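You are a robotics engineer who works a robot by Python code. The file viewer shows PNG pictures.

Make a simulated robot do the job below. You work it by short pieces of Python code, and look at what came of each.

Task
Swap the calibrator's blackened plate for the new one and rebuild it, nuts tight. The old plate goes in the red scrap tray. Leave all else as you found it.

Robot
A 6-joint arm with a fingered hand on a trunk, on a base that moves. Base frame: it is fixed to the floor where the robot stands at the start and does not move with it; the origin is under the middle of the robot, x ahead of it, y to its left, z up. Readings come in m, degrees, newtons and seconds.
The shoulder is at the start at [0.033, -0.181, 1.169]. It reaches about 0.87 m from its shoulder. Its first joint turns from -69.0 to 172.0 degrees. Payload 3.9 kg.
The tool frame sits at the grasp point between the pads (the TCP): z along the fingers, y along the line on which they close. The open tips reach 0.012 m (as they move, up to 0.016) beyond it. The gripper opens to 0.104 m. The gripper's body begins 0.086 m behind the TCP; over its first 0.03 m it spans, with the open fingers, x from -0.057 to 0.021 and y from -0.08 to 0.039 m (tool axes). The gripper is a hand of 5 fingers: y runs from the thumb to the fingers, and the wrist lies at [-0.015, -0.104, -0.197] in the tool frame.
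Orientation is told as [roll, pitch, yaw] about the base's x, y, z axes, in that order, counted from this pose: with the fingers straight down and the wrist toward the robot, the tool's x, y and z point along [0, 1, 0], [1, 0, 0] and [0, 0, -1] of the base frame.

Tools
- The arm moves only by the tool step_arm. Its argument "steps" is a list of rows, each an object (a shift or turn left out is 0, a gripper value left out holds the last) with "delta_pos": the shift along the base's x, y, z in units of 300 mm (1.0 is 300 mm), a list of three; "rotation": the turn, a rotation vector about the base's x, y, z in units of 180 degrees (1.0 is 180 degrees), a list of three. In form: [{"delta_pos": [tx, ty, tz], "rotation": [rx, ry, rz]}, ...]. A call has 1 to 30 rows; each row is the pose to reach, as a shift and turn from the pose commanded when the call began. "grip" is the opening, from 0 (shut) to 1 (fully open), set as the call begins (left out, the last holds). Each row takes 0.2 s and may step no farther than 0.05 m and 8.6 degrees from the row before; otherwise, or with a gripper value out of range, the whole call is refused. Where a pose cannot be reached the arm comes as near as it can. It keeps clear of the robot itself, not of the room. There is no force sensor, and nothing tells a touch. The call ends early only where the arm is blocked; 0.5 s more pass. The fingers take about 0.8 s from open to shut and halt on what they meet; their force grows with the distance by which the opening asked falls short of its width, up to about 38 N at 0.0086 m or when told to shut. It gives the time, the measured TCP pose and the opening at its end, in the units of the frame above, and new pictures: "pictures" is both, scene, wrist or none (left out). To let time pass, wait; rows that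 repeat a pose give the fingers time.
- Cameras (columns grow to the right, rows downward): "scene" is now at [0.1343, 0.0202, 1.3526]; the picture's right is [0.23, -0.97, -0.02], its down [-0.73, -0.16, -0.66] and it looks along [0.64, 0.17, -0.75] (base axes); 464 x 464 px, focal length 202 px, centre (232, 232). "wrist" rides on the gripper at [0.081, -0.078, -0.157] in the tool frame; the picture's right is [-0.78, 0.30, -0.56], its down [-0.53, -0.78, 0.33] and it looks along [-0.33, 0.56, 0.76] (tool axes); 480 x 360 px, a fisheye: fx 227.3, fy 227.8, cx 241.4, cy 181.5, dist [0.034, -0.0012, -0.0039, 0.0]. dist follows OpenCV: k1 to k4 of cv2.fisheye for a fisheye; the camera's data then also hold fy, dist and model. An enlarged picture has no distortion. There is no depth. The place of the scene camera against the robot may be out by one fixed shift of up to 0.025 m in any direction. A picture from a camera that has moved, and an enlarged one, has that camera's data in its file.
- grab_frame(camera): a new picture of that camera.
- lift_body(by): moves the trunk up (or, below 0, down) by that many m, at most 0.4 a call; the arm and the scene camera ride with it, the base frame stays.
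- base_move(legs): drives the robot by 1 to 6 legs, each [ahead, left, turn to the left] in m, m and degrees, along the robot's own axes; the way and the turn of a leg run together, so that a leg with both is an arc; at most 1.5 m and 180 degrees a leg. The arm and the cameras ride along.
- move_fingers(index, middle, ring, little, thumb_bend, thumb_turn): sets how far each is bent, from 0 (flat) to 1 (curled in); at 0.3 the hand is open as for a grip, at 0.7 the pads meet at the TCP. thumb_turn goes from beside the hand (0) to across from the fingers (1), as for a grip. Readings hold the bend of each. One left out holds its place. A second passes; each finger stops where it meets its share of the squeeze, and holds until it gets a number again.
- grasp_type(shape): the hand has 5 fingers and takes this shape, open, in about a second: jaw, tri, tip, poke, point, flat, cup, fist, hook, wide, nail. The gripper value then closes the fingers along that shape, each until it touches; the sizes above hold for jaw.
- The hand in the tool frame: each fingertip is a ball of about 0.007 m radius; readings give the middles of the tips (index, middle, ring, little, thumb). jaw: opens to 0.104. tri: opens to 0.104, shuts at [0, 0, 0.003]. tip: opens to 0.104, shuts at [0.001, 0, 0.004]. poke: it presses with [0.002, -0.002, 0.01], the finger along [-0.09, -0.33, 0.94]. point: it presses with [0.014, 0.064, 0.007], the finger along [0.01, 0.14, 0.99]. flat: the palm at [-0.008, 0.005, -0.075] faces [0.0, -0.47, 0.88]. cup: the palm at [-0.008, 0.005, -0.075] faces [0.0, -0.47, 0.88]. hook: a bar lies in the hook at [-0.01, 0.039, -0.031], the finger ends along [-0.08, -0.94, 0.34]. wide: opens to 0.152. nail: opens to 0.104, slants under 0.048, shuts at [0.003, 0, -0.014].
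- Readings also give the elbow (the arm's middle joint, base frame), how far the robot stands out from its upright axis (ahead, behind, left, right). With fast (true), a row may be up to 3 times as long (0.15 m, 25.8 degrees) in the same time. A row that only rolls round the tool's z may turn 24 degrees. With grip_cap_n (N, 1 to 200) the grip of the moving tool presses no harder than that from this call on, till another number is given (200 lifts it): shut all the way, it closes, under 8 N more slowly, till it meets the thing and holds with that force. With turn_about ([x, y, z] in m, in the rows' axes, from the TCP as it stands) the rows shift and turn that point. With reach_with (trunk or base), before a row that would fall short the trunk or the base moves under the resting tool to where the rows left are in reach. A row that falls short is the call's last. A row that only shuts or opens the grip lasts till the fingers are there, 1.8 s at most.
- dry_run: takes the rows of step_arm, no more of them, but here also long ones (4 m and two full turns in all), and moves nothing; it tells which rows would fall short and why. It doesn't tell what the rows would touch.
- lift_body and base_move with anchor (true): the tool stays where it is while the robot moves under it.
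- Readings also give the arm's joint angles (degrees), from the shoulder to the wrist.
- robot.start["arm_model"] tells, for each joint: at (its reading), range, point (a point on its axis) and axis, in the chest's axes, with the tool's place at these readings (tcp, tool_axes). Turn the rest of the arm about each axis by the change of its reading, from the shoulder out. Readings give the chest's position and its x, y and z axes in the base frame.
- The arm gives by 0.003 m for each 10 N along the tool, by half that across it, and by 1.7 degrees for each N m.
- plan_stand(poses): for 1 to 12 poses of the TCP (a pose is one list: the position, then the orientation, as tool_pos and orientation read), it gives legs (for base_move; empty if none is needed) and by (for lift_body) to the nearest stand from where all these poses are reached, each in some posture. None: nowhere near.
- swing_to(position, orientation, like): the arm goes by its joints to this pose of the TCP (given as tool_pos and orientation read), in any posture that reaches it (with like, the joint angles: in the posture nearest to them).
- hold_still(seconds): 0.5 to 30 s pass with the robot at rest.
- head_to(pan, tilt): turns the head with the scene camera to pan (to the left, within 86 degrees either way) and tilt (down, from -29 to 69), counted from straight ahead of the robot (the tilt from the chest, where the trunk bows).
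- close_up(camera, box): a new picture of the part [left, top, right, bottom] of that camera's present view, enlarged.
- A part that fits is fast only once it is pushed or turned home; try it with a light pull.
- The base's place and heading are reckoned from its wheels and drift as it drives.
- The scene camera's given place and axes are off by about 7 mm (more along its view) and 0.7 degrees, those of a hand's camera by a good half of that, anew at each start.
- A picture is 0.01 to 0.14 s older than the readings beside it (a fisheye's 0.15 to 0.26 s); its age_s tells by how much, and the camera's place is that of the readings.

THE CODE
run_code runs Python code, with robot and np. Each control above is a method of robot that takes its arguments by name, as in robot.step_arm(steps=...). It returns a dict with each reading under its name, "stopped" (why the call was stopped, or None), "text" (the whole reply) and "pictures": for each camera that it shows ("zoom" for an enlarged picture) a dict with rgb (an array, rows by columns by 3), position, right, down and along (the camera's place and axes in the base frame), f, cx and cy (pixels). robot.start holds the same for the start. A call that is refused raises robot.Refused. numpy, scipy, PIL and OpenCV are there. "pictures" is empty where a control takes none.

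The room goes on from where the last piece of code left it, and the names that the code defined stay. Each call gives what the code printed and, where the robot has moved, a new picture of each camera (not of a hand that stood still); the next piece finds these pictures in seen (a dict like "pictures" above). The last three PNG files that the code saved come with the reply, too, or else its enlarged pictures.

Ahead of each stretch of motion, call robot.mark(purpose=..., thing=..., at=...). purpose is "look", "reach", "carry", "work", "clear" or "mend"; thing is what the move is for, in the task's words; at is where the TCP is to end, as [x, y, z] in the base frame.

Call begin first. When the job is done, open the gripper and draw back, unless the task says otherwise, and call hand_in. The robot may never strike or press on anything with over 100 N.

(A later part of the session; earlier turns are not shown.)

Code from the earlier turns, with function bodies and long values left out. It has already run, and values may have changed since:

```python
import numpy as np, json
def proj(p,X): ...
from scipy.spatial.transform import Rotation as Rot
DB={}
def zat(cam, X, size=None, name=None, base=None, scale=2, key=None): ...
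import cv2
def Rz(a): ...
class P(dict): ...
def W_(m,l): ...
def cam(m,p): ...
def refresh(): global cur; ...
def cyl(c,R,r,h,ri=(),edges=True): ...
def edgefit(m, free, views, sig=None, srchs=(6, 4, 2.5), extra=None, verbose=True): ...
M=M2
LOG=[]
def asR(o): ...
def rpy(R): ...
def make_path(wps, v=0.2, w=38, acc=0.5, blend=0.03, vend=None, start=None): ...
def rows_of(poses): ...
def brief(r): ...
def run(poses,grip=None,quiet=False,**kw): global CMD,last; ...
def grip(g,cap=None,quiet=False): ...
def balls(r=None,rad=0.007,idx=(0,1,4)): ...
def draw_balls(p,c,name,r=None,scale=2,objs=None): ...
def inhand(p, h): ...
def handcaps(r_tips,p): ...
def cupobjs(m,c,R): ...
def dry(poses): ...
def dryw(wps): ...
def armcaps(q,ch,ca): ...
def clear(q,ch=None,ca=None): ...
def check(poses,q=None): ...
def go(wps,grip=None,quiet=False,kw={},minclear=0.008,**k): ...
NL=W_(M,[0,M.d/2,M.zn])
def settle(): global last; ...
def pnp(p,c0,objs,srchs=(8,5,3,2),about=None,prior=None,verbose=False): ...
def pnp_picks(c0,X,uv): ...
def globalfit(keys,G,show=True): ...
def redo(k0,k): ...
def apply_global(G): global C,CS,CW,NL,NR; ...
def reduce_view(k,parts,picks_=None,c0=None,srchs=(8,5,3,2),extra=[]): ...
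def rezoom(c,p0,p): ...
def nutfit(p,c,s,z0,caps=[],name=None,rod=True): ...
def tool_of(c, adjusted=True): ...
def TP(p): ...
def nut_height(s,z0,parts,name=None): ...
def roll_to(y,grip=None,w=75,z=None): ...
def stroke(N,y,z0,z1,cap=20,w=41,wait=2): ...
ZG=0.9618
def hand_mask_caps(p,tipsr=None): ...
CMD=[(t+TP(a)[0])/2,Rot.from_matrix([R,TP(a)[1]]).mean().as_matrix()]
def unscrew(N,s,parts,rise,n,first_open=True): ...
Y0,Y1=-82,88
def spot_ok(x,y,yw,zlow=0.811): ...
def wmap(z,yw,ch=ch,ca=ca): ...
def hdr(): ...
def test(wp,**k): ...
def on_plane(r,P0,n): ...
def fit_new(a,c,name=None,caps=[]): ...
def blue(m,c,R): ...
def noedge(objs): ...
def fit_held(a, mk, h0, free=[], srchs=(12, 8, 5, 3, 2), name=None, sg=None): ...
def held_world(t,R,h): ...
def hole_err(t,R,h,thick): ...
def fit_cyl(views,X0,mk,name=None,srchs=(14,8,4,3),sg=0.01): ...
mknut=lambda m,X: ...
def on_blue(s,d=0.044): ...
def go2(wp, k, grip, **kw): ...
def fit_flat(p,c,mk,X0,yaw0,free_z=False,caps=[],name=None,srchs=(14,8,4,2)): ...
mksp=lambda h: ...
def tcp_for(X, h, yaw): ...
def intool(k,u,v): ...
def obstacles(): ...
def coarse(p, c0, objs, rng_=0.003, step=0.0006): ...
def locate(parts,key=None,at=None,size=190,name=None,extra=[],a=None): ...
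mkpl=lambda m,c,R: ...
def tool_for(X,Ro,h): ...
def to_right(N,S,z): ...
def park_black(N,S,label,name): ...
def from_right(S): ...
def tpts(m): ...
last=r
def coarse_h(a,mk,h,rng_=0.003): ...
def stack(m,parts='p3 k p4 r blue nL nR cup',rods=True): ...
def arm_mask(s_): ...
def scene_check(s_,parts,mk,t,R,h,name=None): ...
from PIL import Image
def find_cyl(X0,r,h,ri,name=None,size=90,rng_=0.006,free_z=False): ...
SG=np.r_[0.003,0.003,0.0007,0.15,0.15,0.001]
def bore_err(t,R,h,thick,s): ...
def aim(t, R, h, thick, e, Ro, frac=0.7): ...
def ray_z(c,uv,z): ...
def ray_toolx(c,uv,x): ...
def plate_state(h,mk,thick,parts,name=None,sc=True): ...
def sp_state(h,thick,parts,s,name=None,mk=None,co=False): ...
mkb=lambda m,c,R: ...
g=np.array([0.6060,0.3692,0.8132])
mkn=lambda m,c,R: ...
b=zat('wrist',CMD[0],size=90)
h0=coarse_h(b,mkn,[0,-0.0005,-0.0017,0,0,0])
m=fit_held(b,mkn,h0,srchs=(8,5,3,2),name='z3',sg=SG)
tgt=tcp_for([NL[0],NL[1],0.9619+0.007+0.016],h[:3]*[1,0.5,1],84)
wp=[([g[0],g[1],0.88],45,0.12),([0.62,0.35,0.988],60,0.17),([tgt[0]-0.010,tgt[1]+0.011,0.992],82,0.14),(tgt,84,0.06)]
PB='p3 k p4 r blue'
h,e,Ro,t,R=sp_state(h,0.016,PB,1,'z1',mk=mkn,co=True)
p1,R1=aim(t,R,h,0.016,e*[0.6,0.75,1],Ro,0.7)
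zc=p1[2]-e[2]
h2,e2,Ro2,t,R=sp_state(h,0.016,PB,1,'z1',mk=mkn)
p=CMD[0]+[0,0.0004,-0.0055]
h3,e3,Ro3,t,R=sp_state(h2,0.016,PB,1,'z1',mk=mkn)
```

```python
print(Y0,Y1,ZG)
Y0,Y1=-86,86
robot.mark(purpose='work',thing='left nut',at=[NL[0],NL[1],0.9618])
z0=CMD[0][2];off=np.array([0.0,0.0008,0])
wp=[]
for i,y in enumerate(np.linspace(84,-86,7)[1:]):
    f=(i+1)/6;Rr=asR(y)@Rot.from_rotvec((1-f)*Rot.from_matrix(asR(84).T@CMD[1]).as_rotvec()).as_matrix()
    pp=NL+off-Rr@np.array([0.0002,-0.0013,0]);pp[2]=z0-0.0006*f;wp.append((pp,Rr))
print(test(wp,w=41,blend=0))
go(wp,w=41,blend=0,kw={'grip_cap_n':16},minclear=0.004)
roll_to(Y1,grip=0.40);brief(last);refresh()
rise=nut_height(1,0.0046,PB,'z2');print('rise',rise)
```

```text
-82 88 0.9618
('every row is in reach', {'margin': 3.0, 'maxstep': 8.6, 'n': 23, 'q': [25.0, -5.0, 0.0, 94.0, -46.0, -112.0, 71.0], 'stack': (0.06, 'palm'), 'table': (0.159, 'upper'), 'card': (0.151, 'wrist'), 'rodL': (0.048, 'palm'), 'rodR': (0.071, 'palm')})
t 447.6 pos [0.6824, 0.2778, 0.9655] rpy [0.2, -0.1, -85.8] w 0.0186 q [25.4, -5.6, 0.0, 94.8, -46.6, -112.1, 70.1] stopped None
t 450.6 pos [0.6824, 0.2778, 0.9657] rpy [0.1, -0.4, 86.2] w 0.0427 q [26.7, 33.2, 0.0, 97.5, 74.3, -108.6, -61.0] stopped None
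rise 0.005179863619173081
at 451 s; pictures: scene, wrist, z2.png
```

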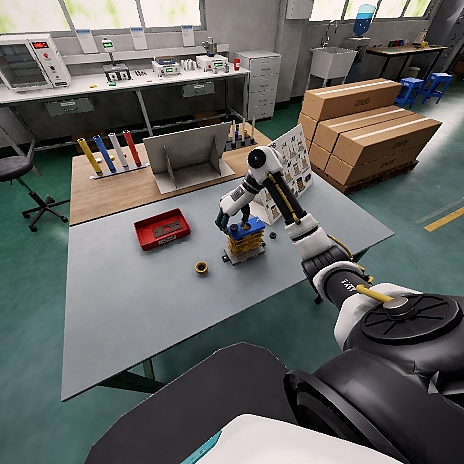

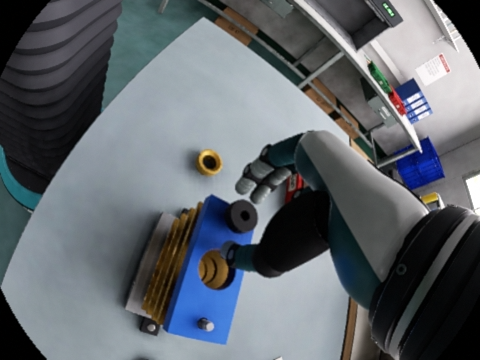

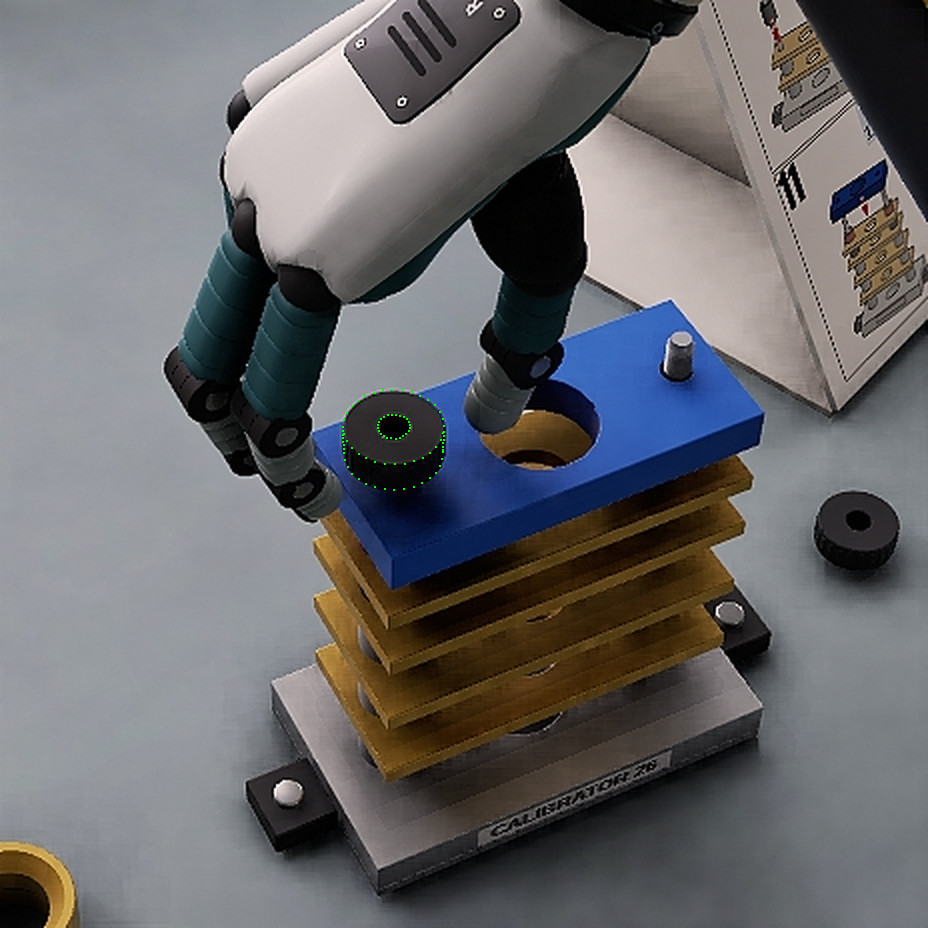

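```python
def screw(N,s,parts,rise,n,cap=20,stop=0.0009):
    for i in range(n):
        r=stroke(N,Y0,ZG+rise,ZG+rise-0.0009,cap=cap)
        o=r['orientation'];roll_to(Y1,grip=0.40);refresh()
        new=nut_height(s,rise-0.0006,parts,'z2');print('t',r['time'],'pos',r['tool_pos'],o,'w',r['gripper_width'],'rise %.2f (%.2f)'%(new*1000,(new-rise)*1000))
        d=new-rise;rise=new
        if d>-0.0002 or rise<stop: break
    return rise
NLc=NL+[0,0.0008,0]
rise=screw(NLc,1,PB,rise,4)
```

```text
t 456.1 pos [0.6819, 0.28, 0.9666] [0.1, 0.1, -86.0] w 0.0187 rise 4.47 (-0.71)
t 465.5 pos [0.6831, 0.2812, 0.9663] [0.3, 0.0, -86.0] w 0.0199 rise 3.93 (-0.54)
t 475.0 pos [0.6834, 0.279, 0.9649] [0.0, -0.2, -85.8] w 0.0174 rise 3.41 (-0.52)
t 484.7 pos [0.6826, 0.2796, 0.965] [0.2, 0.1, -85.8] w 0.017 rise 2.76 (-0.65)
at 488 s; pictures: scene, wrist, z2.png
```

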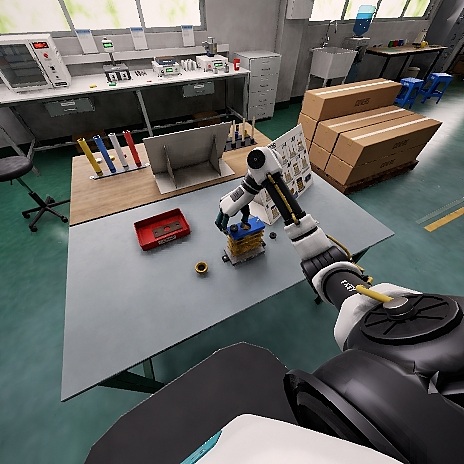

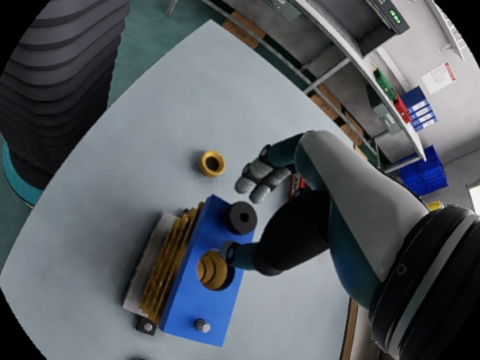

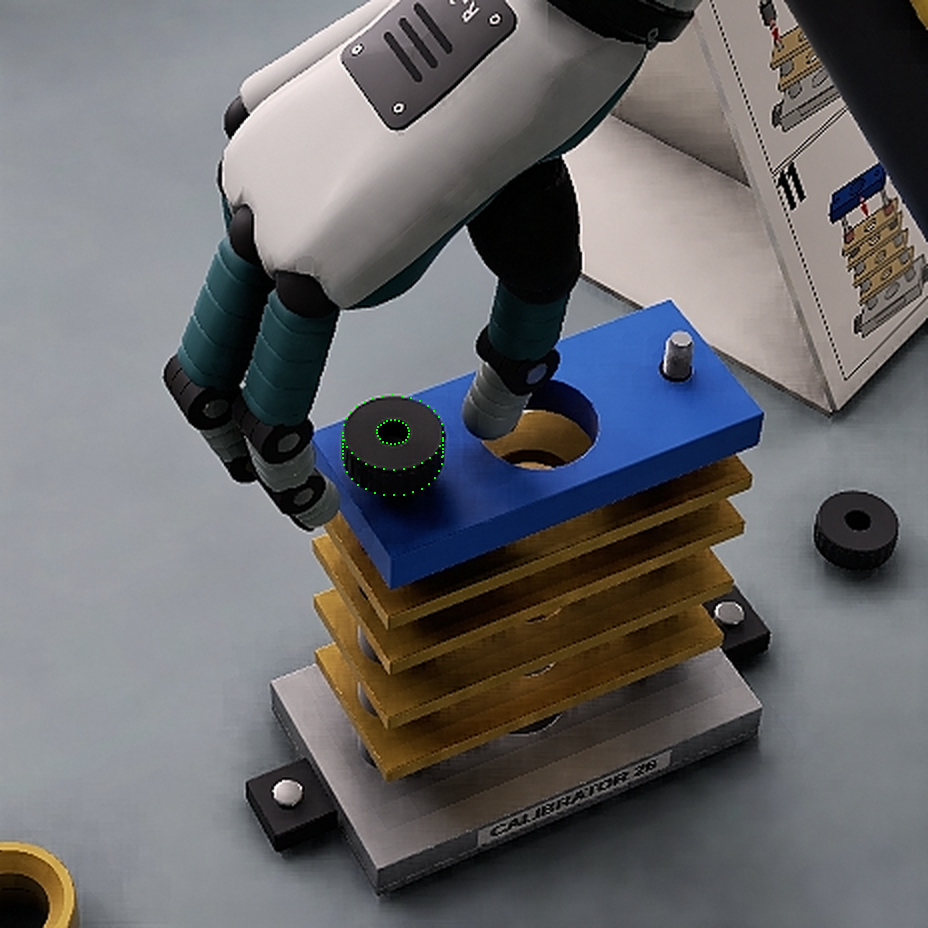

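```python
rise=screw(NLc,1,PB,rise,3,stop=0.0011)
for l in LOG[-2:]: print(l['orientation'],l['fingertips'])
b=zat('wrist',CMD[0],size=80,name='z1')
```

```text
t 494.2 pos [0.6833, 0.2809, 0.963] [0.2, 0.1, -85.7] w 0.0181 rise 2.14 (-0.62)
t 503.8 pos [0.6831, 0.2799, 0.9639] [0.3, -0.1, -85.7] w 0.0188 rise 1.61 (-0.54)
t 512.9 pos [0.6823, 0.2793, 0.9631] [0.3, -0.2, -86.0] w 0.0158 rise 1.04 (-0.57)
[0.3, -0.2, -86.0] [[0.0081, 0.0146, 0.0045], [-0.0096, 0.0148, 0.0049], [-0.025, -0.0038, -0.0663], [-0.0373, -0.0056, -0.071], [-0.0006, -0.0193, 0.0031]]
[-0.2, -0.2, 86.5] [[0.0094, 0.0282, 0.0038], [-0.0085, 0.0277, 0.0037], [-0.025, -0.0068, -0.0562], [-0.0368, -0.0093, -0.0612], [0.0001, -0.028, 0.0033]]
at 516 s; pictures: scene, wrist, z2.png, z1.png
```

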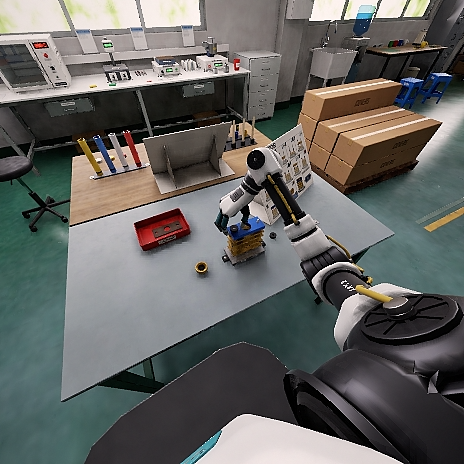

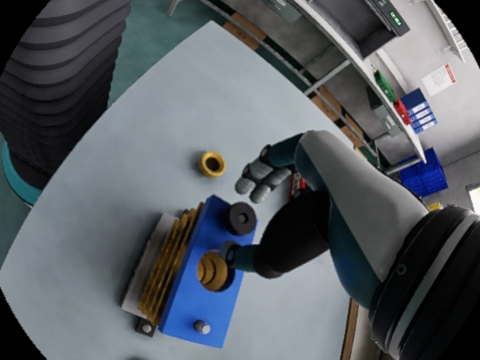

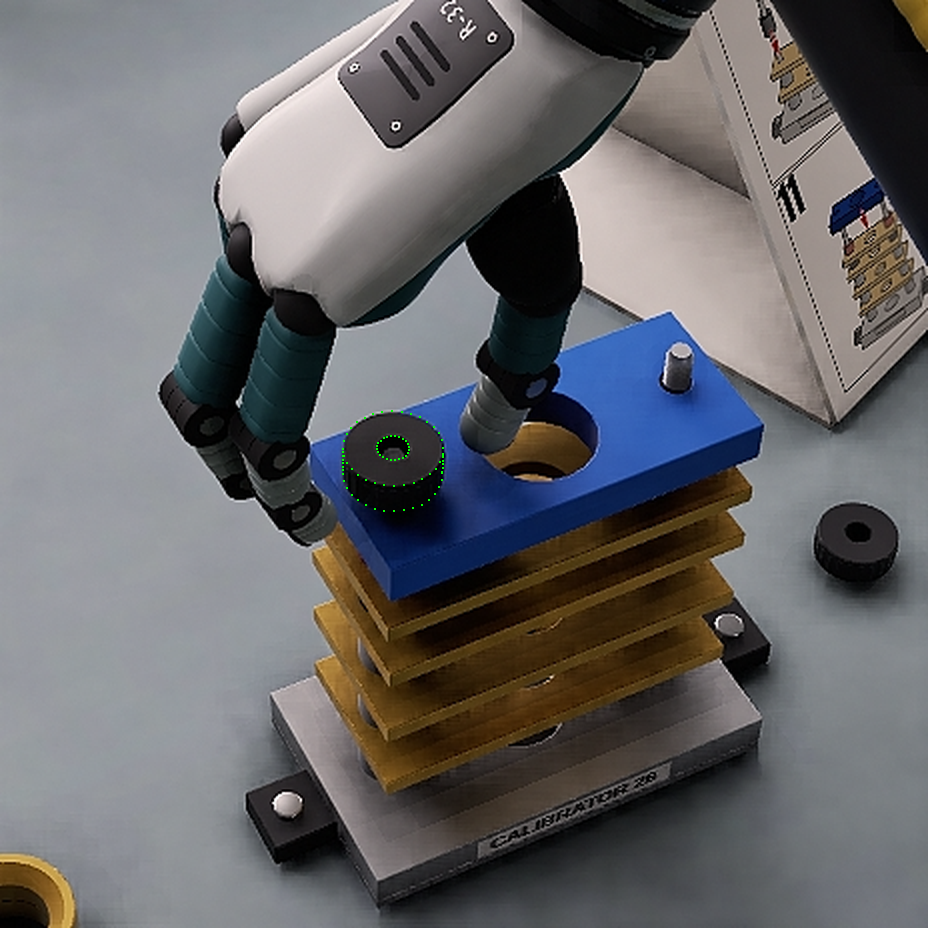

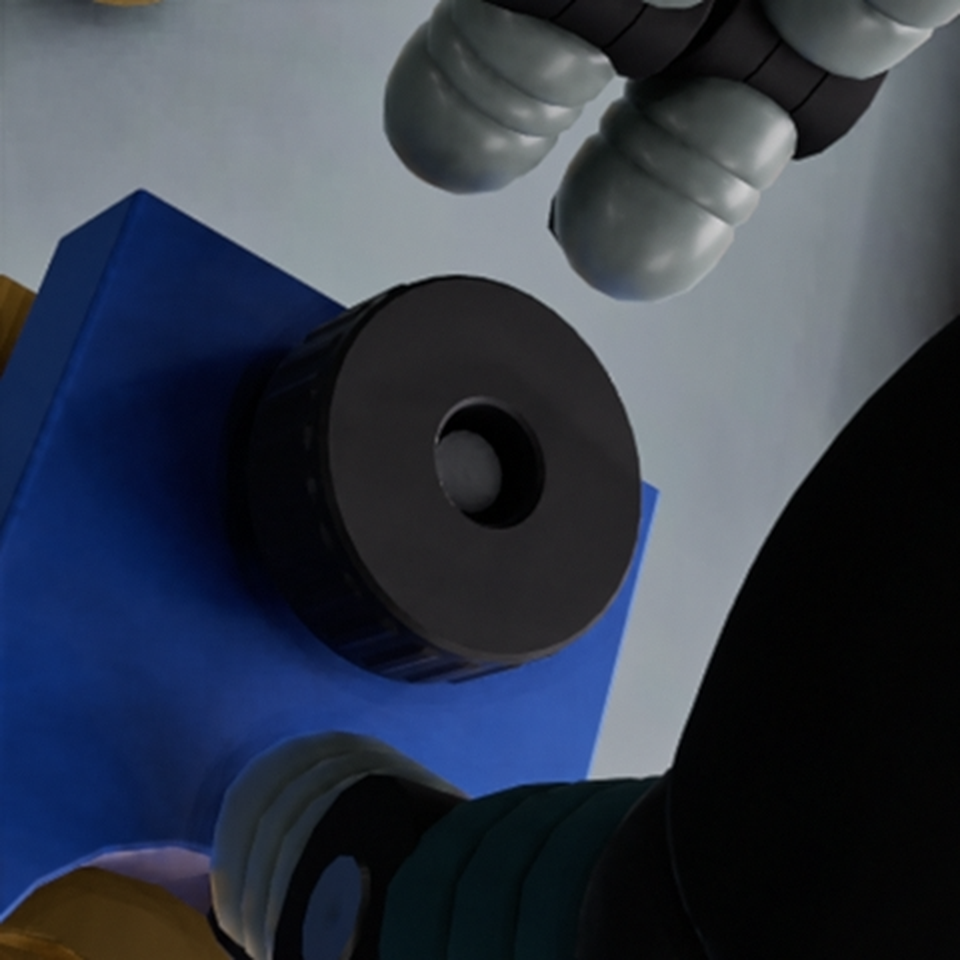

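```python
r=stroke(NLc,Y0,ZG+rise,ZG+rise-0.0008,cap=30);print(r['orientation'],r['tool_pos'],r['fingertips'],r['gripper_width'],r['joint angles'])
refresh();b=zat('wrist',CMD[0],size=80,name='z1')
```

```text
[0.0, -0.3, -86.0] [0.6808, 0.2795, 0.9633] [[0.0131, 0.0128, 0.0041], [-0.0096, 0.0133, 0.0028], [-0.0248, -0.0039, -0.0654], [-0.0366, -0.0048, -0.0705], [-0.0014, -0.0175, 0.0018]] 0.0146 [25.1, -6.1, 0.0, 94.3, -47.2, -111.7, 70.6]
at 523 s; pictures: scene, wrist, z1.png
```

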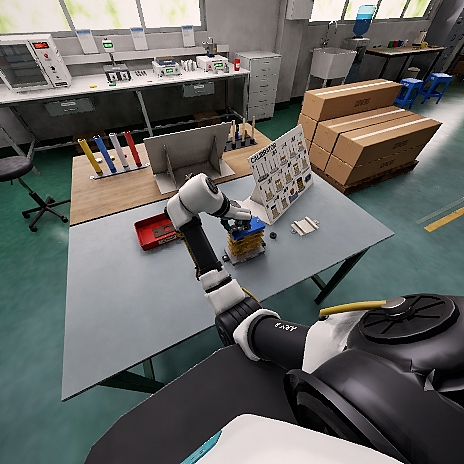

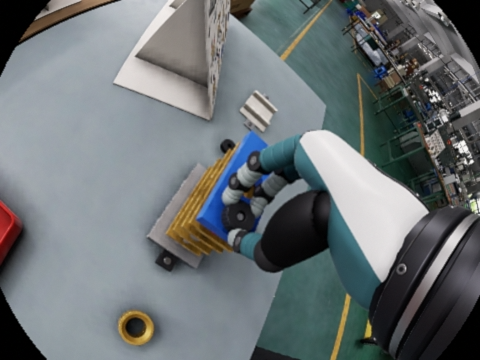

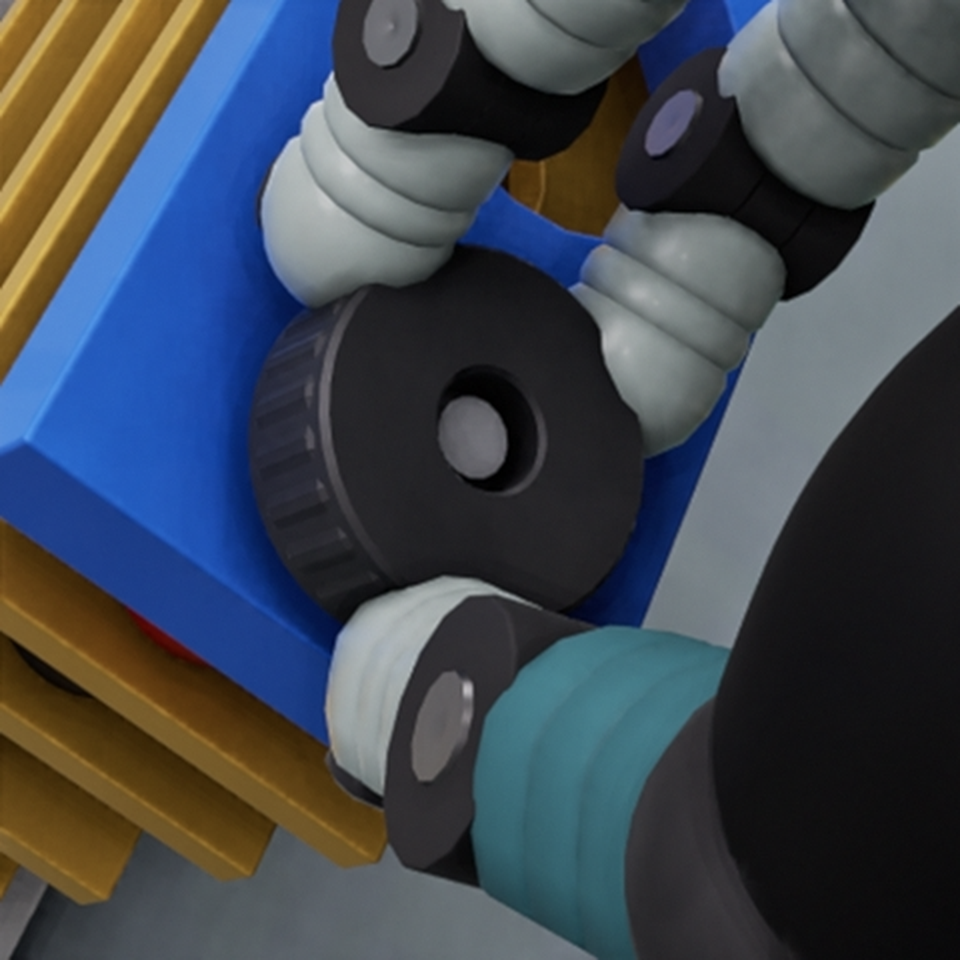

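```python
roll_to(Y1,grip=0.40);refresh()
new=nut_height(1,rise-0.0005,PB,'z2');print(rise,new);rise=new
for l in LOG:
    if abs(l['tool_pos'][2]-0.964)<0.008 and l['gripper_width']<0.03 and l['gripper_width']>0.012:
        f=np.array(l['fingertips']);print(l['time'],l['orientation'][2],l['tool_pos'][1],l['gripper_width'],(f[[0,1,4],0]*1000).round(1),(f[[0,1,4],1]*1000).round(1))
```

```text
0.0010398182976566195 0.0008304530914853003
37.0 -91.9 0.2797 0.0154 [12.4 -6.4 -1.4] [ 14.4  14.7 -17.4]
41.9 79.7 0.2784 0.0153 [  9.4 -11.3  -0.2] [ 16.9  12.  -17. ]
54.8 86.2 0.2798 0.019 [ 9.7 -8.3  0.2] [ 15.   15.6 -19.1]
64.2 86.4 0.2804 0.0163 [ 9.5 -8.1  0. ] [ 15.3  15.5 -19.6]
73.6 86.2 0.2788 0.0189 [ 9.2 -9.5 -0.9] [ 16.6  15.8 -17.4]
83.0 86.2 0.2789 0.0163 [10.5 -8.   0.5] [ 14.6  15.9 -17.7]
91.6 86.3 0.279 0.018 [ 8.9 -7.7  0.2] [ 15.4  16.4 -18.3]
100.2 86.1 0.2801 0.0178 [ 9.2 -9.6  1.1] [ 15.1  15.  -18.8]
109.0 86.3 0.2796 0.0173 [ 9.6 -9.6  0. ] [ 14.7  14.2 -18.6]
117.6 86.1 0.2782 0.0193 [ 9.8 -9.2 -0.6] [ 15.6  15.3 -18.3]
130.6 -81.9 0.1861 0.0218 [ 7.5 -9.2  0.5] [ 15.5  13.9 -18.8]
135.7 88.3 0.1872 0.0154 [  6.8 -10.1   2.3] [ 18.5  11.  -16.8]
145.0 88.4 0.188 0.0153 [ 9.6 -9.1  0.5] [ 15.5  15.1 -18.3]
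153.5 88.2 0.1893 0.0158 [ 7.9 -8.2 -0.2] [ 15.8  13.4 -19.2]
162.3 88.1 0.1864 0.0177 [ 9.3 -9.   0.3] [ 15.4  14.9 -18.1]
170.6 88.2 0.1877 0.0168 [ 9.3 -8.1 -0.2] [ 16.5  13.3 -18.2]
179.3 88.2 0.1879 0.0184 [ 9.  -8.3 -0.8] [ 17.1  13.1 -18.2]
187.9 88.2 0.1866 0.0159 [ 8.8 -9.1 -0.6] [ 16.   16.  -17.7]
196.6 88.2 0.1877 0.016 [10.1 -9.7 -0.8] [ 14.5  13.6 -18.7]
205.2 88.2 0.1872 0.0162 [ 10.  -10.7   0.1] [ 15.7  14.8 -17.9]
213.6 88.2 0.187 0.0167 [ 9.4 -7.7  0.8] [ 16.6  15.4 -17.7]
358.6 -2.7 0.1877 0.0126 [ 9.2 -9.   0.2] [ 10.3  12.1 -14.9]
392.1 -2.6 0.2804 0.0122 [ 9.2 -8.9 -0.1] [ 11.1  12.  -14.8]
440.6 84.2 0.28 0.0187 [ 9.6 -9.2  0.1] [ 15.2  13.9 -20.3]
442.1 84.2 0.2813 0.0189 [ 9.6 -9.2  0.1] [ 15.2  13.9 -20.3]
447.6 -85.8 0.2778 0.0186 [ 8.2 -8.2 -0.8] [ 13.7  12.8 -20.4]
456.1 -86.0 0.28 0.0187 [ 8.4 -8.4 -0.5] [ 17.5  16.7 -18.3]
465.5 -86.0 0.2812 0.0199 [ 7.6 -8.8 -0.9] [ 17.3  16.4 -18.1]
475.0 -85.8 0.279 0.0174 [ 8.9 -8.1 -0.5] [ 14.4  15.7 -17.8]
484.7 -85.8 0.2796 0.017 [10.8 -8.6 -1.4] [ 14.9  16.4 -18.9]
494.2 -85.7 0.2809 0.0181 [ 9.  -8.9 -0.5] [ 16.4  15.8 -18.1]
503.8 -85.7 0.2799 0.0188 [ 9.6 -8.9 -0.5] [ 14.4  16.1 -18.2]
512.9 -86.0 0.2793 0.0158 [ 8.1 -9.6 -0.6] [ 14.6  14.8 -19.3]
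522.8 -86.0 0.2795 0.0146 [13.1 -9.6 -1.4] [ 12.8  13.3 -17.5]
at 526 s; pictures: scene, wrist, z2.png
```

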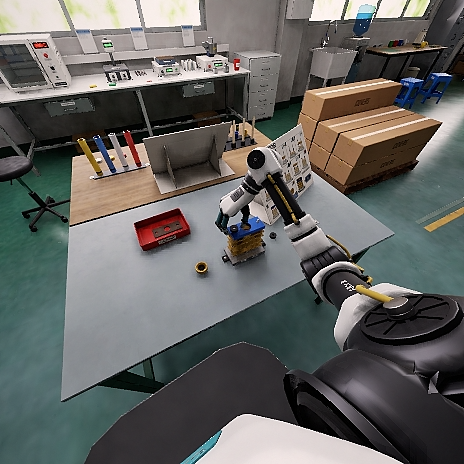

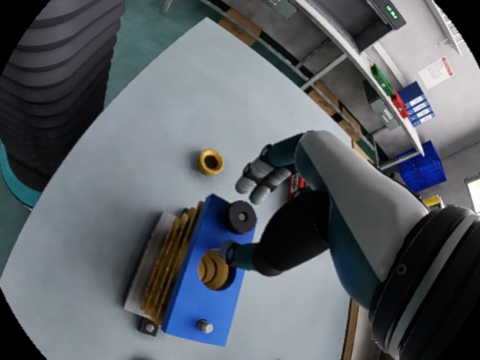

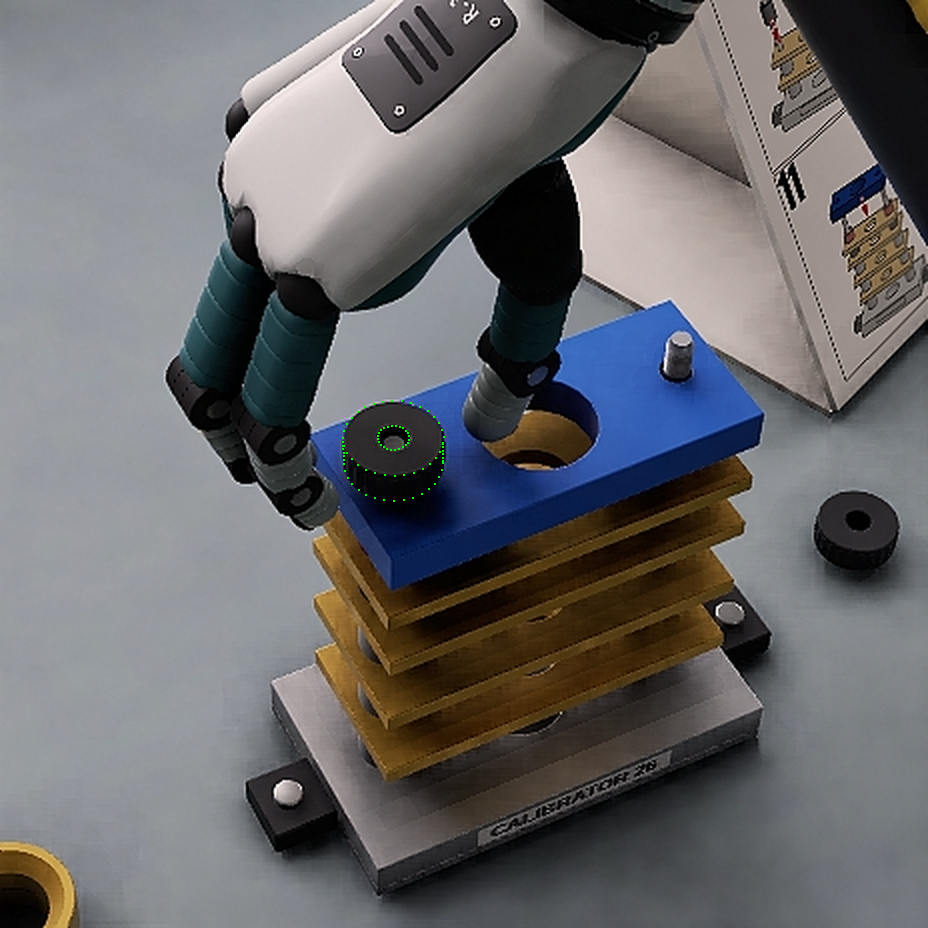

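```python
for k,v in DB.items(): print(k,v.get('cam'),v['tool'] if 'tool' in v else None, round(v['f']))
b=zat('wrist',NL,size=60,name='z1',key='nl_tight1')
```

```text
s1 scene (array([0.5902, 0.2974, 1.1848]), array([ 0.1, -0.3, -0.8])) 1201
w1 wrist (array([0.5902, 0.2974, 1.1848]), array([ 0.1, -0.3, -0.8])) 997
s1n scene (array([0.5902, 0.2974, 1.1848]), array([ 0.1, -0.3, -0.8])) 1201
w2 wrist (array([0.6802, 0.2354, 1.0495]), array([-0.2,  0. , -3.2])) 640
w2n wrist (array([0.6802, 0.2354, 1.0495]), array([-0.2,  0. , -3.2])) 954
s2 scene (array([0.6802, 0.2354, 1.0495]), array([-0.2,  0. , -3.2])) 1041
w3 wrist (array([0.6823, 0.2337, 0.9657]), array([-0.2,  0. , -3.2])) 445
s3 scene (array([0.6823, 0.2337, 0.9657]), array([-0.2,  0. , -3.2])) 1201
w4 wrist (array([0.683 , 0.2362, 0.9604]), array([-0.3, -0.1, -3.3])) 556
s4 scene (array([0.683 , 0.2362, 0.9604]), array([-0.3, -0.1, -3.3])) 1201
w5 wrist (array([0.6829, 0.2356, 1.0057]), array([-0.3, -0.1, -3.3])) 544
s5 scene (array([0.6829, 0.2356, 1.0057]), array([-0.3, -0.1, -3.3])) 1201
w6 wrist (array([0.6582, 0.3829, 0.917 ]), array([-0.2,  0.2, 23. ])) 482
w7 wrist (array([0.6841, 0.4139, 0.8242]), array([ 0.4,  0. , 36.9])) 557
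s7 scene (array([0.6841, 0.4139, 0.8242]), array([ 0.4,  0. , 36.9])) 1201
w7s wrist (array([0.6841, 0.4139, 0.8242]), array([ 0.4,  0. , 36.9])) 551
w8 wrist (array([0.6841, 0.4154, 0.8259]), array([ 0.4, -0.1, 36.9])) 557
w9 wrist (array([0.6853, 0.28  , 0.9829]), array([  0.3,  -0.2, -91.9])) 568
s9 scene (array([0.6853, 0.28  , 0.9829]), array([  0.3,  -0.2, -91.9])) 1201
w9b wrist (array([0.6853, 0.28  , 0.9829]), array([  0.3,  -0.2, -91.9])) 568
w9c wrist (array([0.6853, 0.2801, 0.9829]), array([  0.2,  -0.1, -91.7])) 568
w10 wrist (array([0.6802, 0.2797, 0.9602]), array([  0.1,  -0.1, -91.9])) 556
s10 scene (array([0.6802, 0.2797, 0.9602]), array([  0.1,  -0.1, -91.9])) 1201
w11 wrist (array([0.6851, 0.2784, 0.9613]), array([-0.1, -0.5, 79.7])) 558
w11n wrist (array([0.6851, 0.2784, 0.9613]), array([-0.1, -0.5, 79.7])) 1312
s11 scene (array([0.6851, 0.2784, 0.9613]), array([-0.1, -0.5, 79.7])) 1201
w12 wrist (array([0.6822, 0.2781, 0.9615]), array([  0.3,  -0.1, -58.6])) 477
s12 scene (array([0.6822, 0.2781, 0.9615]), array([  0.3,  -0.1, -58.6])) 1201
wn1 wrist (array([0.6051, 0.3694, 0.816 ]), array([ 0.2,  0.1, 45.5])) 842
wn2 wrist (array([0.6052, 0.3693, 0.8161]), array([ 0.2,  0.1, 45.5])) 842
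s13 scene (array([0.6052, 0.3693, 0.8161]), array([ 0.2,  0.1, 45.5])) 1201
w13 wrist (array([0.6788, 0.1861, 0.9606]), array([  0.1,   0.1, -81.9])) 475
s14 scene (array([0.6788, 0.1861, 0.9606]), array([  0.1,   0.1, -81.9])) 1201
wn3 wrist (array([0.6882, 0.0895, 0.8149]), array([ 0.3, -0.1, 22.2])) 842
wn4 wrist (array([0.6886, 0.09  , 0.8154]), array([ 0.3, -0.1, 22.2])) 842
s15 scene (array([0.6886, 0.09  , 0.8154]), array([ 0.3, -0.1, 22.2])) 1201
w14 wrist (array([0.6886, 0.09  , 0.8154]), array([ 0.3, -0.1, 22.2])) 409
w14n wrist (array([0.6886, 0.09  , 0.8154]), array([ 0.3, -0.1, 22.2])) 589
w15 wrist (array([0.6809, 0.2336, 0.9483]), array([ 0. , -0.1, -2.7])) 476
w16 wrist (array([0.6803, 0.2324, 0.9875]), array([ 0. , -0.1, -2.7])) 455
s16 scene (array([0.6803, 0.2324, 0.9875]), array([ 0. , -0.1, -2.7])) 1201
wb1 wrist (array([0.5648, 0.2715, 0.813 ]), array([ 0.1,  0.1, -2.7])) 491
wb2 wrist (array([0.5647, 0.2716, 0.8129]), array([ 0.1,  0.1, -2.7])) 491
s17 scene (array([0.5647, 0.2716, 0.8129]), array([ 0.1,  0.1, -2.7])) 1201
w18 wrist (array([0.6817, 0.2777, 0.9358]), array([ 0.1,  0.1, -2.7])) 547
w19 wrist (array([0.6793, 0.1875, 0.9354]), array([ 0.1,  0.1, -2.7])) 547
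s20 scene (array([0.5612, 0.2285, 0.8258]), array([ 0.2,  0. , -2.7])) 1201
w21 wrist (array([0.6814, 0.2402, 0.9222]), array([ 0.1,  0.2, -2.7])) 545
w21p wrist (array([0.6814, 0.2402, 0.9222]), array([ 0.1,  0.2, -2.7])) 705
w21q wrist (array([0.6814, 0.2402, 0.9222]), array([ 0.1,  0.2, -2.7])) 552
w22p wrist (array([0.6809, 0.2391, 0.977 ]), array([ 0.2,  0.2, -2.7])) 554
w22 wrist (array([0.6809, 0.2391, 0.977 ]), array([ 0.2,  0.2, -2.7])) 510
s22 scene (array([0.6809, 0.2391, 0.977 ]), array([ 0.2,  0.2, -2.7])) 1201
w23p wrist (array([0.5644, 0.2824, 0.8413]), array([-3.1,  0.4, -2.6])) 485
w24p wrist (array([0.5651, 0.2819, 0.8293]), array([-3.7,  0.2, -2.8])) 484
s24 scene (array([0.5651, 0.2819, 0.8293]), array([-3.7,  0.2, -2.8])) 1201
w25 wrist (array([0.6844, 0.2782, 0.9138]), array([ 0.1, -0.1, -2.8])) 545
wkL wrist (array([0.6113, 0.1041, 0.8126]), array([ 0. , -0.1, 22. ])) 707
wkR wrist (array([0.6277, 0.0444, 0.815 ]), array([ 0.3,  0. , 22. ])) 532
sT scene (array([0.6277, 0.0444, 0.815 ]), array([ 0.3,  0. , 22. ])) 1201
s26 scene (array([0.6277, 0.0444, 0.815 ]), array([ 0.3,  0. , 22. ])) 1201
w27 wrist (array([0.6806, 0.239 , 0.9003]), array([ 0.2, -0.2, -2.6])) 547
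w27q wrist (array([0.6806, 0.239 , 0.9003]), array([ 0.2, -0.2, -2.6])) 555
w28p wrist (array([0.6811, 0.2378, 0.9795]), array([ 0.2, -0.2, -2.6])) 556
w28 wrist (array([0.6811, 0.2378, 0.9795]), array([ 0.2, -0.2, -2.6])) 492
s28 scene (array([0.6811, 0.2378, 0.9795]), array([ 0.2, -0.2, -2.6])) 1201
w29 wrist (array([ 0.6657, -0.0623,  0.8449]), array([ 0.2, -0.1, -2.5])) 642
s29 scene (array([ 0.6657, -0.0623,  0.8449]), array([ 0.2, -0.1, -2.5])) 1201
w30p wrist (array([ 0.67  , -0.0621,  0.8241]), array([ 0.2,  0.1, -2.9])) 554
w31p wrist (array([ 0.67  , -0.0623,  0.8241]), array([ 0.3,  0. , -2.9])) 554
w32p wrist (array([0.6821, 0.2396, 0.9766]), array([-1.2,  0.3, -3.1])) 554
w32 wrist (array([0.6821, 0.2396, 0.9766]), array([-1.2,  0.3, -3.1])) 587
s32 scene (array([0.6821, 0.2396, 0.9766]), array([-1.2,  0.3, -3.1])) 1201
w33p wrist (array([0.6819, 0.2382, 0.9613]), array([-1.4, -0.1, -3.1])) 554
w33 wrist (array([0.6819, 0.2382, 0.9613]), array([-1.4, -0.1, -3.1])) 591
s33 scene (array([0.6819, 0.2382, 0.9613]), array([-1.4, -0.1, -3.1])) 1201
w34p wrist (array([0.6822, 0.238 , 0.8997]), array([-1.6, -0.2, -3.1])) 554
w35 wrist (array([0.6821, 0.2384, 0.9002]), array([-1.6, -0.2, -3.1])) 548
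at 526 s; pictures: z1.png
```

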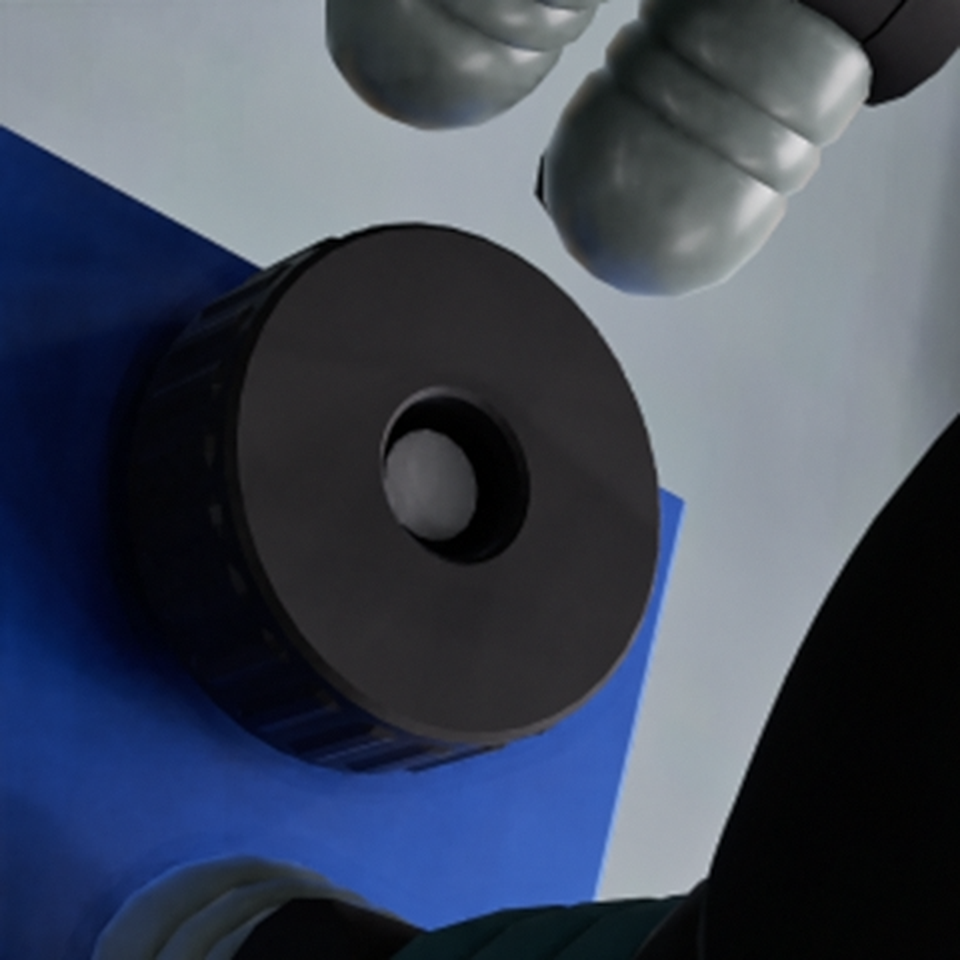

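```python
def tip_depth(a,s,name=None,rise=0.0):
    N=W_(M,[0,s*M.d/2,M.zn+rise]);c=cam(M,a)
    objs=[cyl(N,Rz(0),M.rn,M.hn,(M.rni,))]
    c=coarse(a,c,objs,0.004)
    m=P(M);m['xy']=N[:2].copy();m['rr']=0.0044;m['ro']=M.rn
    f=lambda m:(c,[cyl(np.r_[m.xy,N[2]],Rz(0),m.ro,M.hn,(m.rr,))])
    m=edgefit(m,['xy','rr','ro'],[(a,f)],{'xy':(m.xy,0.003),'rr':(0.0044,0.0005),'ro':(M.rn,0.0005)},srchs=(5,3,2),verbose=False)
    # rectify the nut's top plane: 20 px per mm
    g=np.linspace(-0.008,0.008,321);XX,YY=np.meshgrid(g,g)
    v=N-c['position'];u=np.r_[v[:2],0]/np.linalg.norm(v[:2]);w=np.cross([0,0,1],u)
    Pw=np.r_[m.xy,N[2]]+XX.reshape(-1,1)*u+YY.reshape(-1,1)*w
    uv=proj(c,Pw).reshape(321,321,2).astype(np.float32)
    im=cv2.remap(a['rgb'],uv[...,0]-0.5,uv[...,1]-0.5,cv2.INTER_CUBIC)
    tanv=np.linalg.norm(v[:2])/abs(v[2])
    return im,tanv
ims=[]
for k,s in(('w9',1),('w10',1),('w9b',1),('nl_tight1',1),('w13',-1),('w3',1),('w4',1)):
    try:
        im,tv=tip_depth(DB[k],s);print(k,round(tv,3))
        g=im.astype(float).mean(2);g=np.clip((g-g.min())/(np.percentile(g,99.5)-g.min()),0,1)*255
        im=np.repeat(g.astype(np.uint8)[...,None],3,2)
        for x in range(0,321,20): im[156:165,x]=(255,0,0)
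        im[:,160]=(0,255,0);cv2.putText(im,k,(5,20),0,0.7,(255,255,0),2);ims.append(im)
    except Exception as ex: print(k,ex)
while len(ims)<8: ims.append(ims[0]*0)
Image.fromarray(np.vstack([np.hstack(ims[:4]),np.hstack(ims[4:8])])).save('z1.png')
for k in('s3','s4','s5','s7','s9','s10','s13'):
    a=DB[k];parts='p3 k p4 r blue'
    c2,_=pnp(a,coarse(a,cam(M,a),stack(M,parts)),stack(M,parts),srchs=(5,3,2),prior=np.r_[[0.002]*3,[0.002]*3])
    out=[]
    for s in(1,-1):
        m=P(M);m.update(nzz=M.zn,nxy=np.zeros(2))
        f=lambda m:(c2,[cyl(W_(m,[m.nxy[0],s*m.d/2+m.nxy[1],m.nzz]),Rz(0),m.rn,m.hn,(m.rni,))])
        m=edgefit(m,['nzz','nxy'],[(a,f)],{'nxy':(0,0.0001)},srchs=(5,3,2),verbose=False);out.append(round((m.nzz-M.zn)*1000,2))
    print(k,out)
```

```text
w9 0.673
w10 0.748
w9b 0.675
nl_tight1 0.75
w13 0.739
w3 0.551
w4 0.578
s3 [0.15, 0.0]
s4 [0.11, 0.0]
s5 [0.15, -1.79]
s7 [0.0, 0.0]
s9 [0.09, 0.09]
s10 [0.27, 0.02]
s13 [-0.36, 0.02]
at 526 s; pictures: z1.png
```

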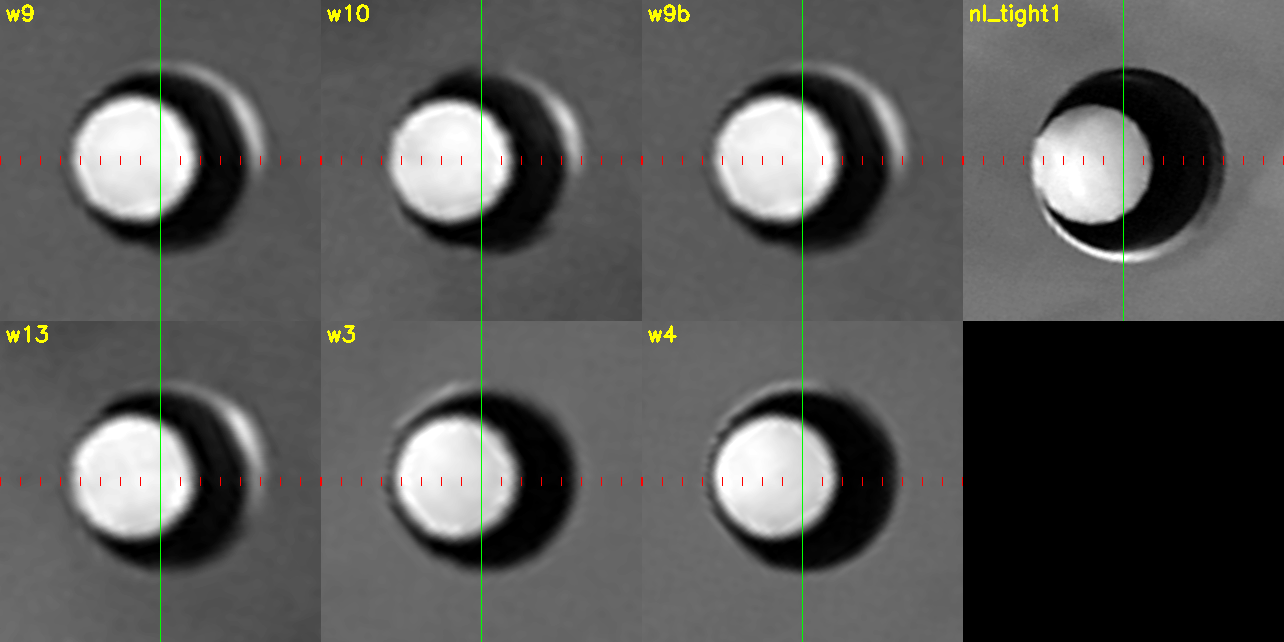

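```python
def nut_views(s,n=3,rise=0.0,cam_='wrist'):
    # the nut's top in world axes and its side unrolled by world angle, averaged over n pictures
    tops=[];sides=[]
    for i in range(n):
        a=zat(cam_,W_(M,[0,s*M.d/2,M.zn-0.004]),size=80 if cam_=='wrist' else 78)
        N=W_(M,[0,s*M.d/2,M.zn+rise]);c=cam(M,a);caps=hand_mask_caps(a) if cam_=='wrist' else []
        c=coarse(a,c,[cyl(N,Rz(0),M.rn,M.hn,(M.rni,))]+caps,0.004)
        m=P(M);m['xy']=N[:2].copy()
        f=lambda m:(c,[cyl(np.r_[m.xy,N[2]],Rz(0),M.rn,M.hn,(M.rni,))]+caps)
        m=edgefit(m,['xy'],[(a,f)],{'xy':(m.xy,0.003)},srchs=(5,3,2),verbose=False)
        g=np.linspace(-0.015,0.015,451);XX,YY=np.meshgrid(g,g)
        Pw=np.r_[m.xy,N[2]]+np.c_[-YY.ravel(),-XX.ravel(),0*XX.ravel()]
        uv=proj(c,Pw).reshape(451,451,2).astype(np.float32);tops.append(cv2.remap(a['rgb'],uv[...,0]-0.5,uv[...,1]-0.5,cv2.INTER_CUBIC).astype(float).mean(2))
        th,zz=np.meshgrid(np.radians(np.arange(0,360,0.4)),np.linspace(0,-0.011,110))
        Pw=np.r_[m.xy,N[2]]+np.c_[M.rn*np.cos(th.ravel()),M.rn*np.sin(th.ravel()),zz.ravel()]
        uv=proj(c,Pw).reshape(110,900,2).astype(np.float32);sd=cv2.remap(a['rgb'],uv[...,0]-0.5,uv[...,1]-0.5,cv2.INTER_CUBIC).astype(float).mean(2)
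        v=c['position']-N;vis=np.cos(th-np.arctan2(v[1],v[0]))>0.3;sides.append(sd*vis)
    return np.mean(tops,0),np.mean(sides,0)
def show_nut(vs,name):
    rows=[]
    for top,sd in vs:
        md=np.median(top[120:330,120:330]);T=np.clip((top-md)*9+128,0,255);Sd=np.clip(sd*255/max(np.percentile(sd[sd>0],90),1)*0.8,0,255)
        canvas=np.zeros((451,451+900));canvas[:,:451]=T;canvas[100:320,451:]=cv2.resize(Sd,(900,220))
        for d in range(0,360,30): canvas[320:340,451+int(d/0.4)]=255
        rows.append(canvas)
    Image.fromarray(np.vstack(rows).astype(np.uint8)).save(name+'.png')
V0=nut_views(1);V0s=nut_views(1,cam_='scene');show_nut([V0,V0s],'z1')
```

```text
at 526 s; pictures: z1.png
```

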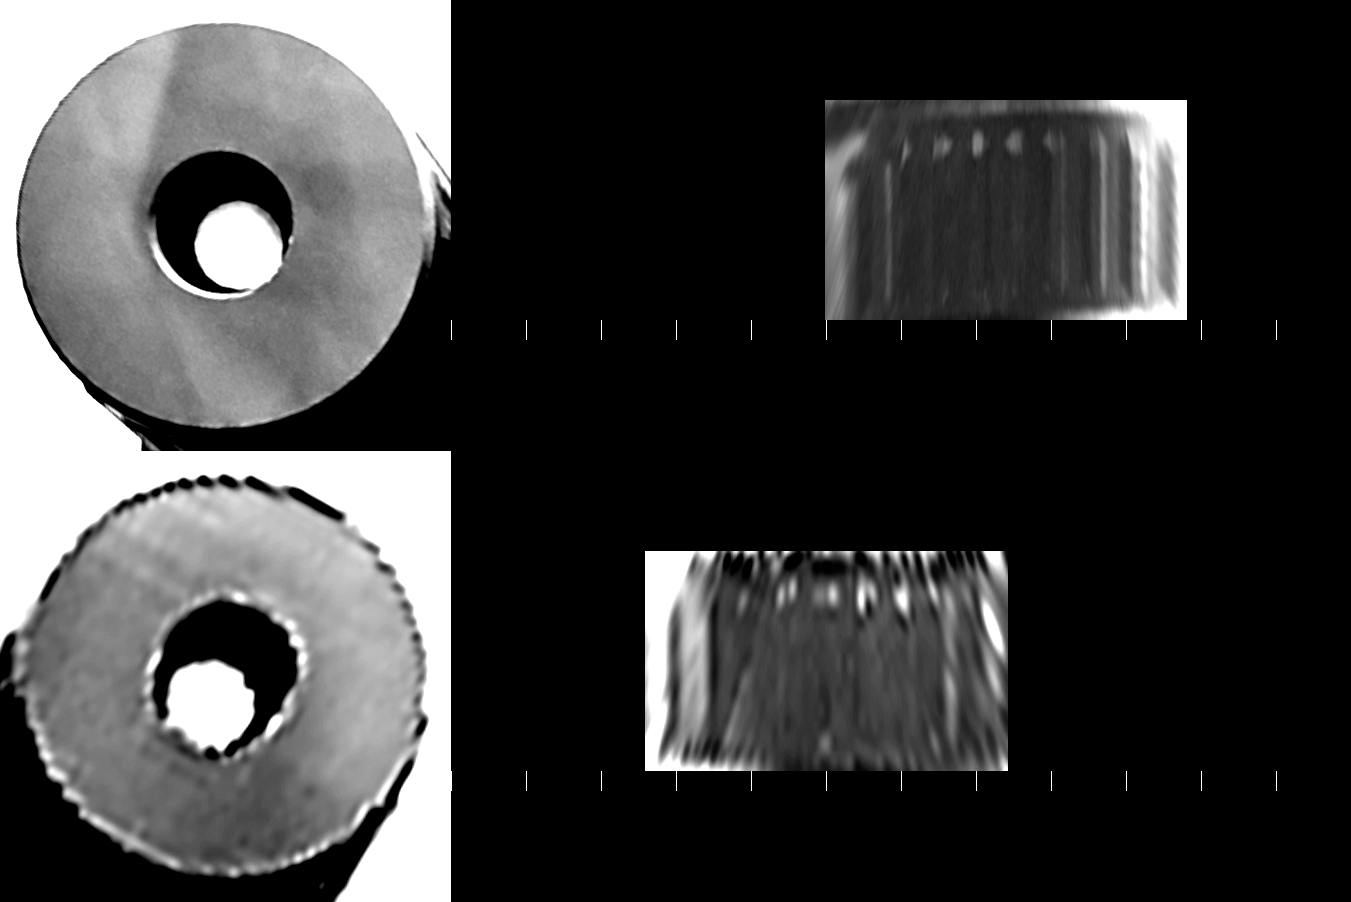

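```python
r=stroke(NLc,Y1-37,ZG+0.0002,ZG,cap=200,w=25,wait=3);print(r['orientation'],r['tool_pos'],r['fingertips'],r['gripper_width'])
refresh();V1=nut_views(1);V1s=nut_views(1,cam_='scene');show_nut([V0,V1,V1s],'z1');b=zat('wrist',CMD[0],size=80,name='z2')
```

```text
[0.5, -0.4, 49.6] [0.6821, 0.2795, 0.9627] [[0.0065, 0.0174, 0.0039], [-0.0085, 0.0163, 0.0044], [-0.0254, -0.0036, -0.0651], [-0.0369, -0.0048, -0.0711], [-0.0027, -0.0168, 0.0018]] 0.0167
at 529 s; pictures: scene, wrist, z1.png, z2.png
```

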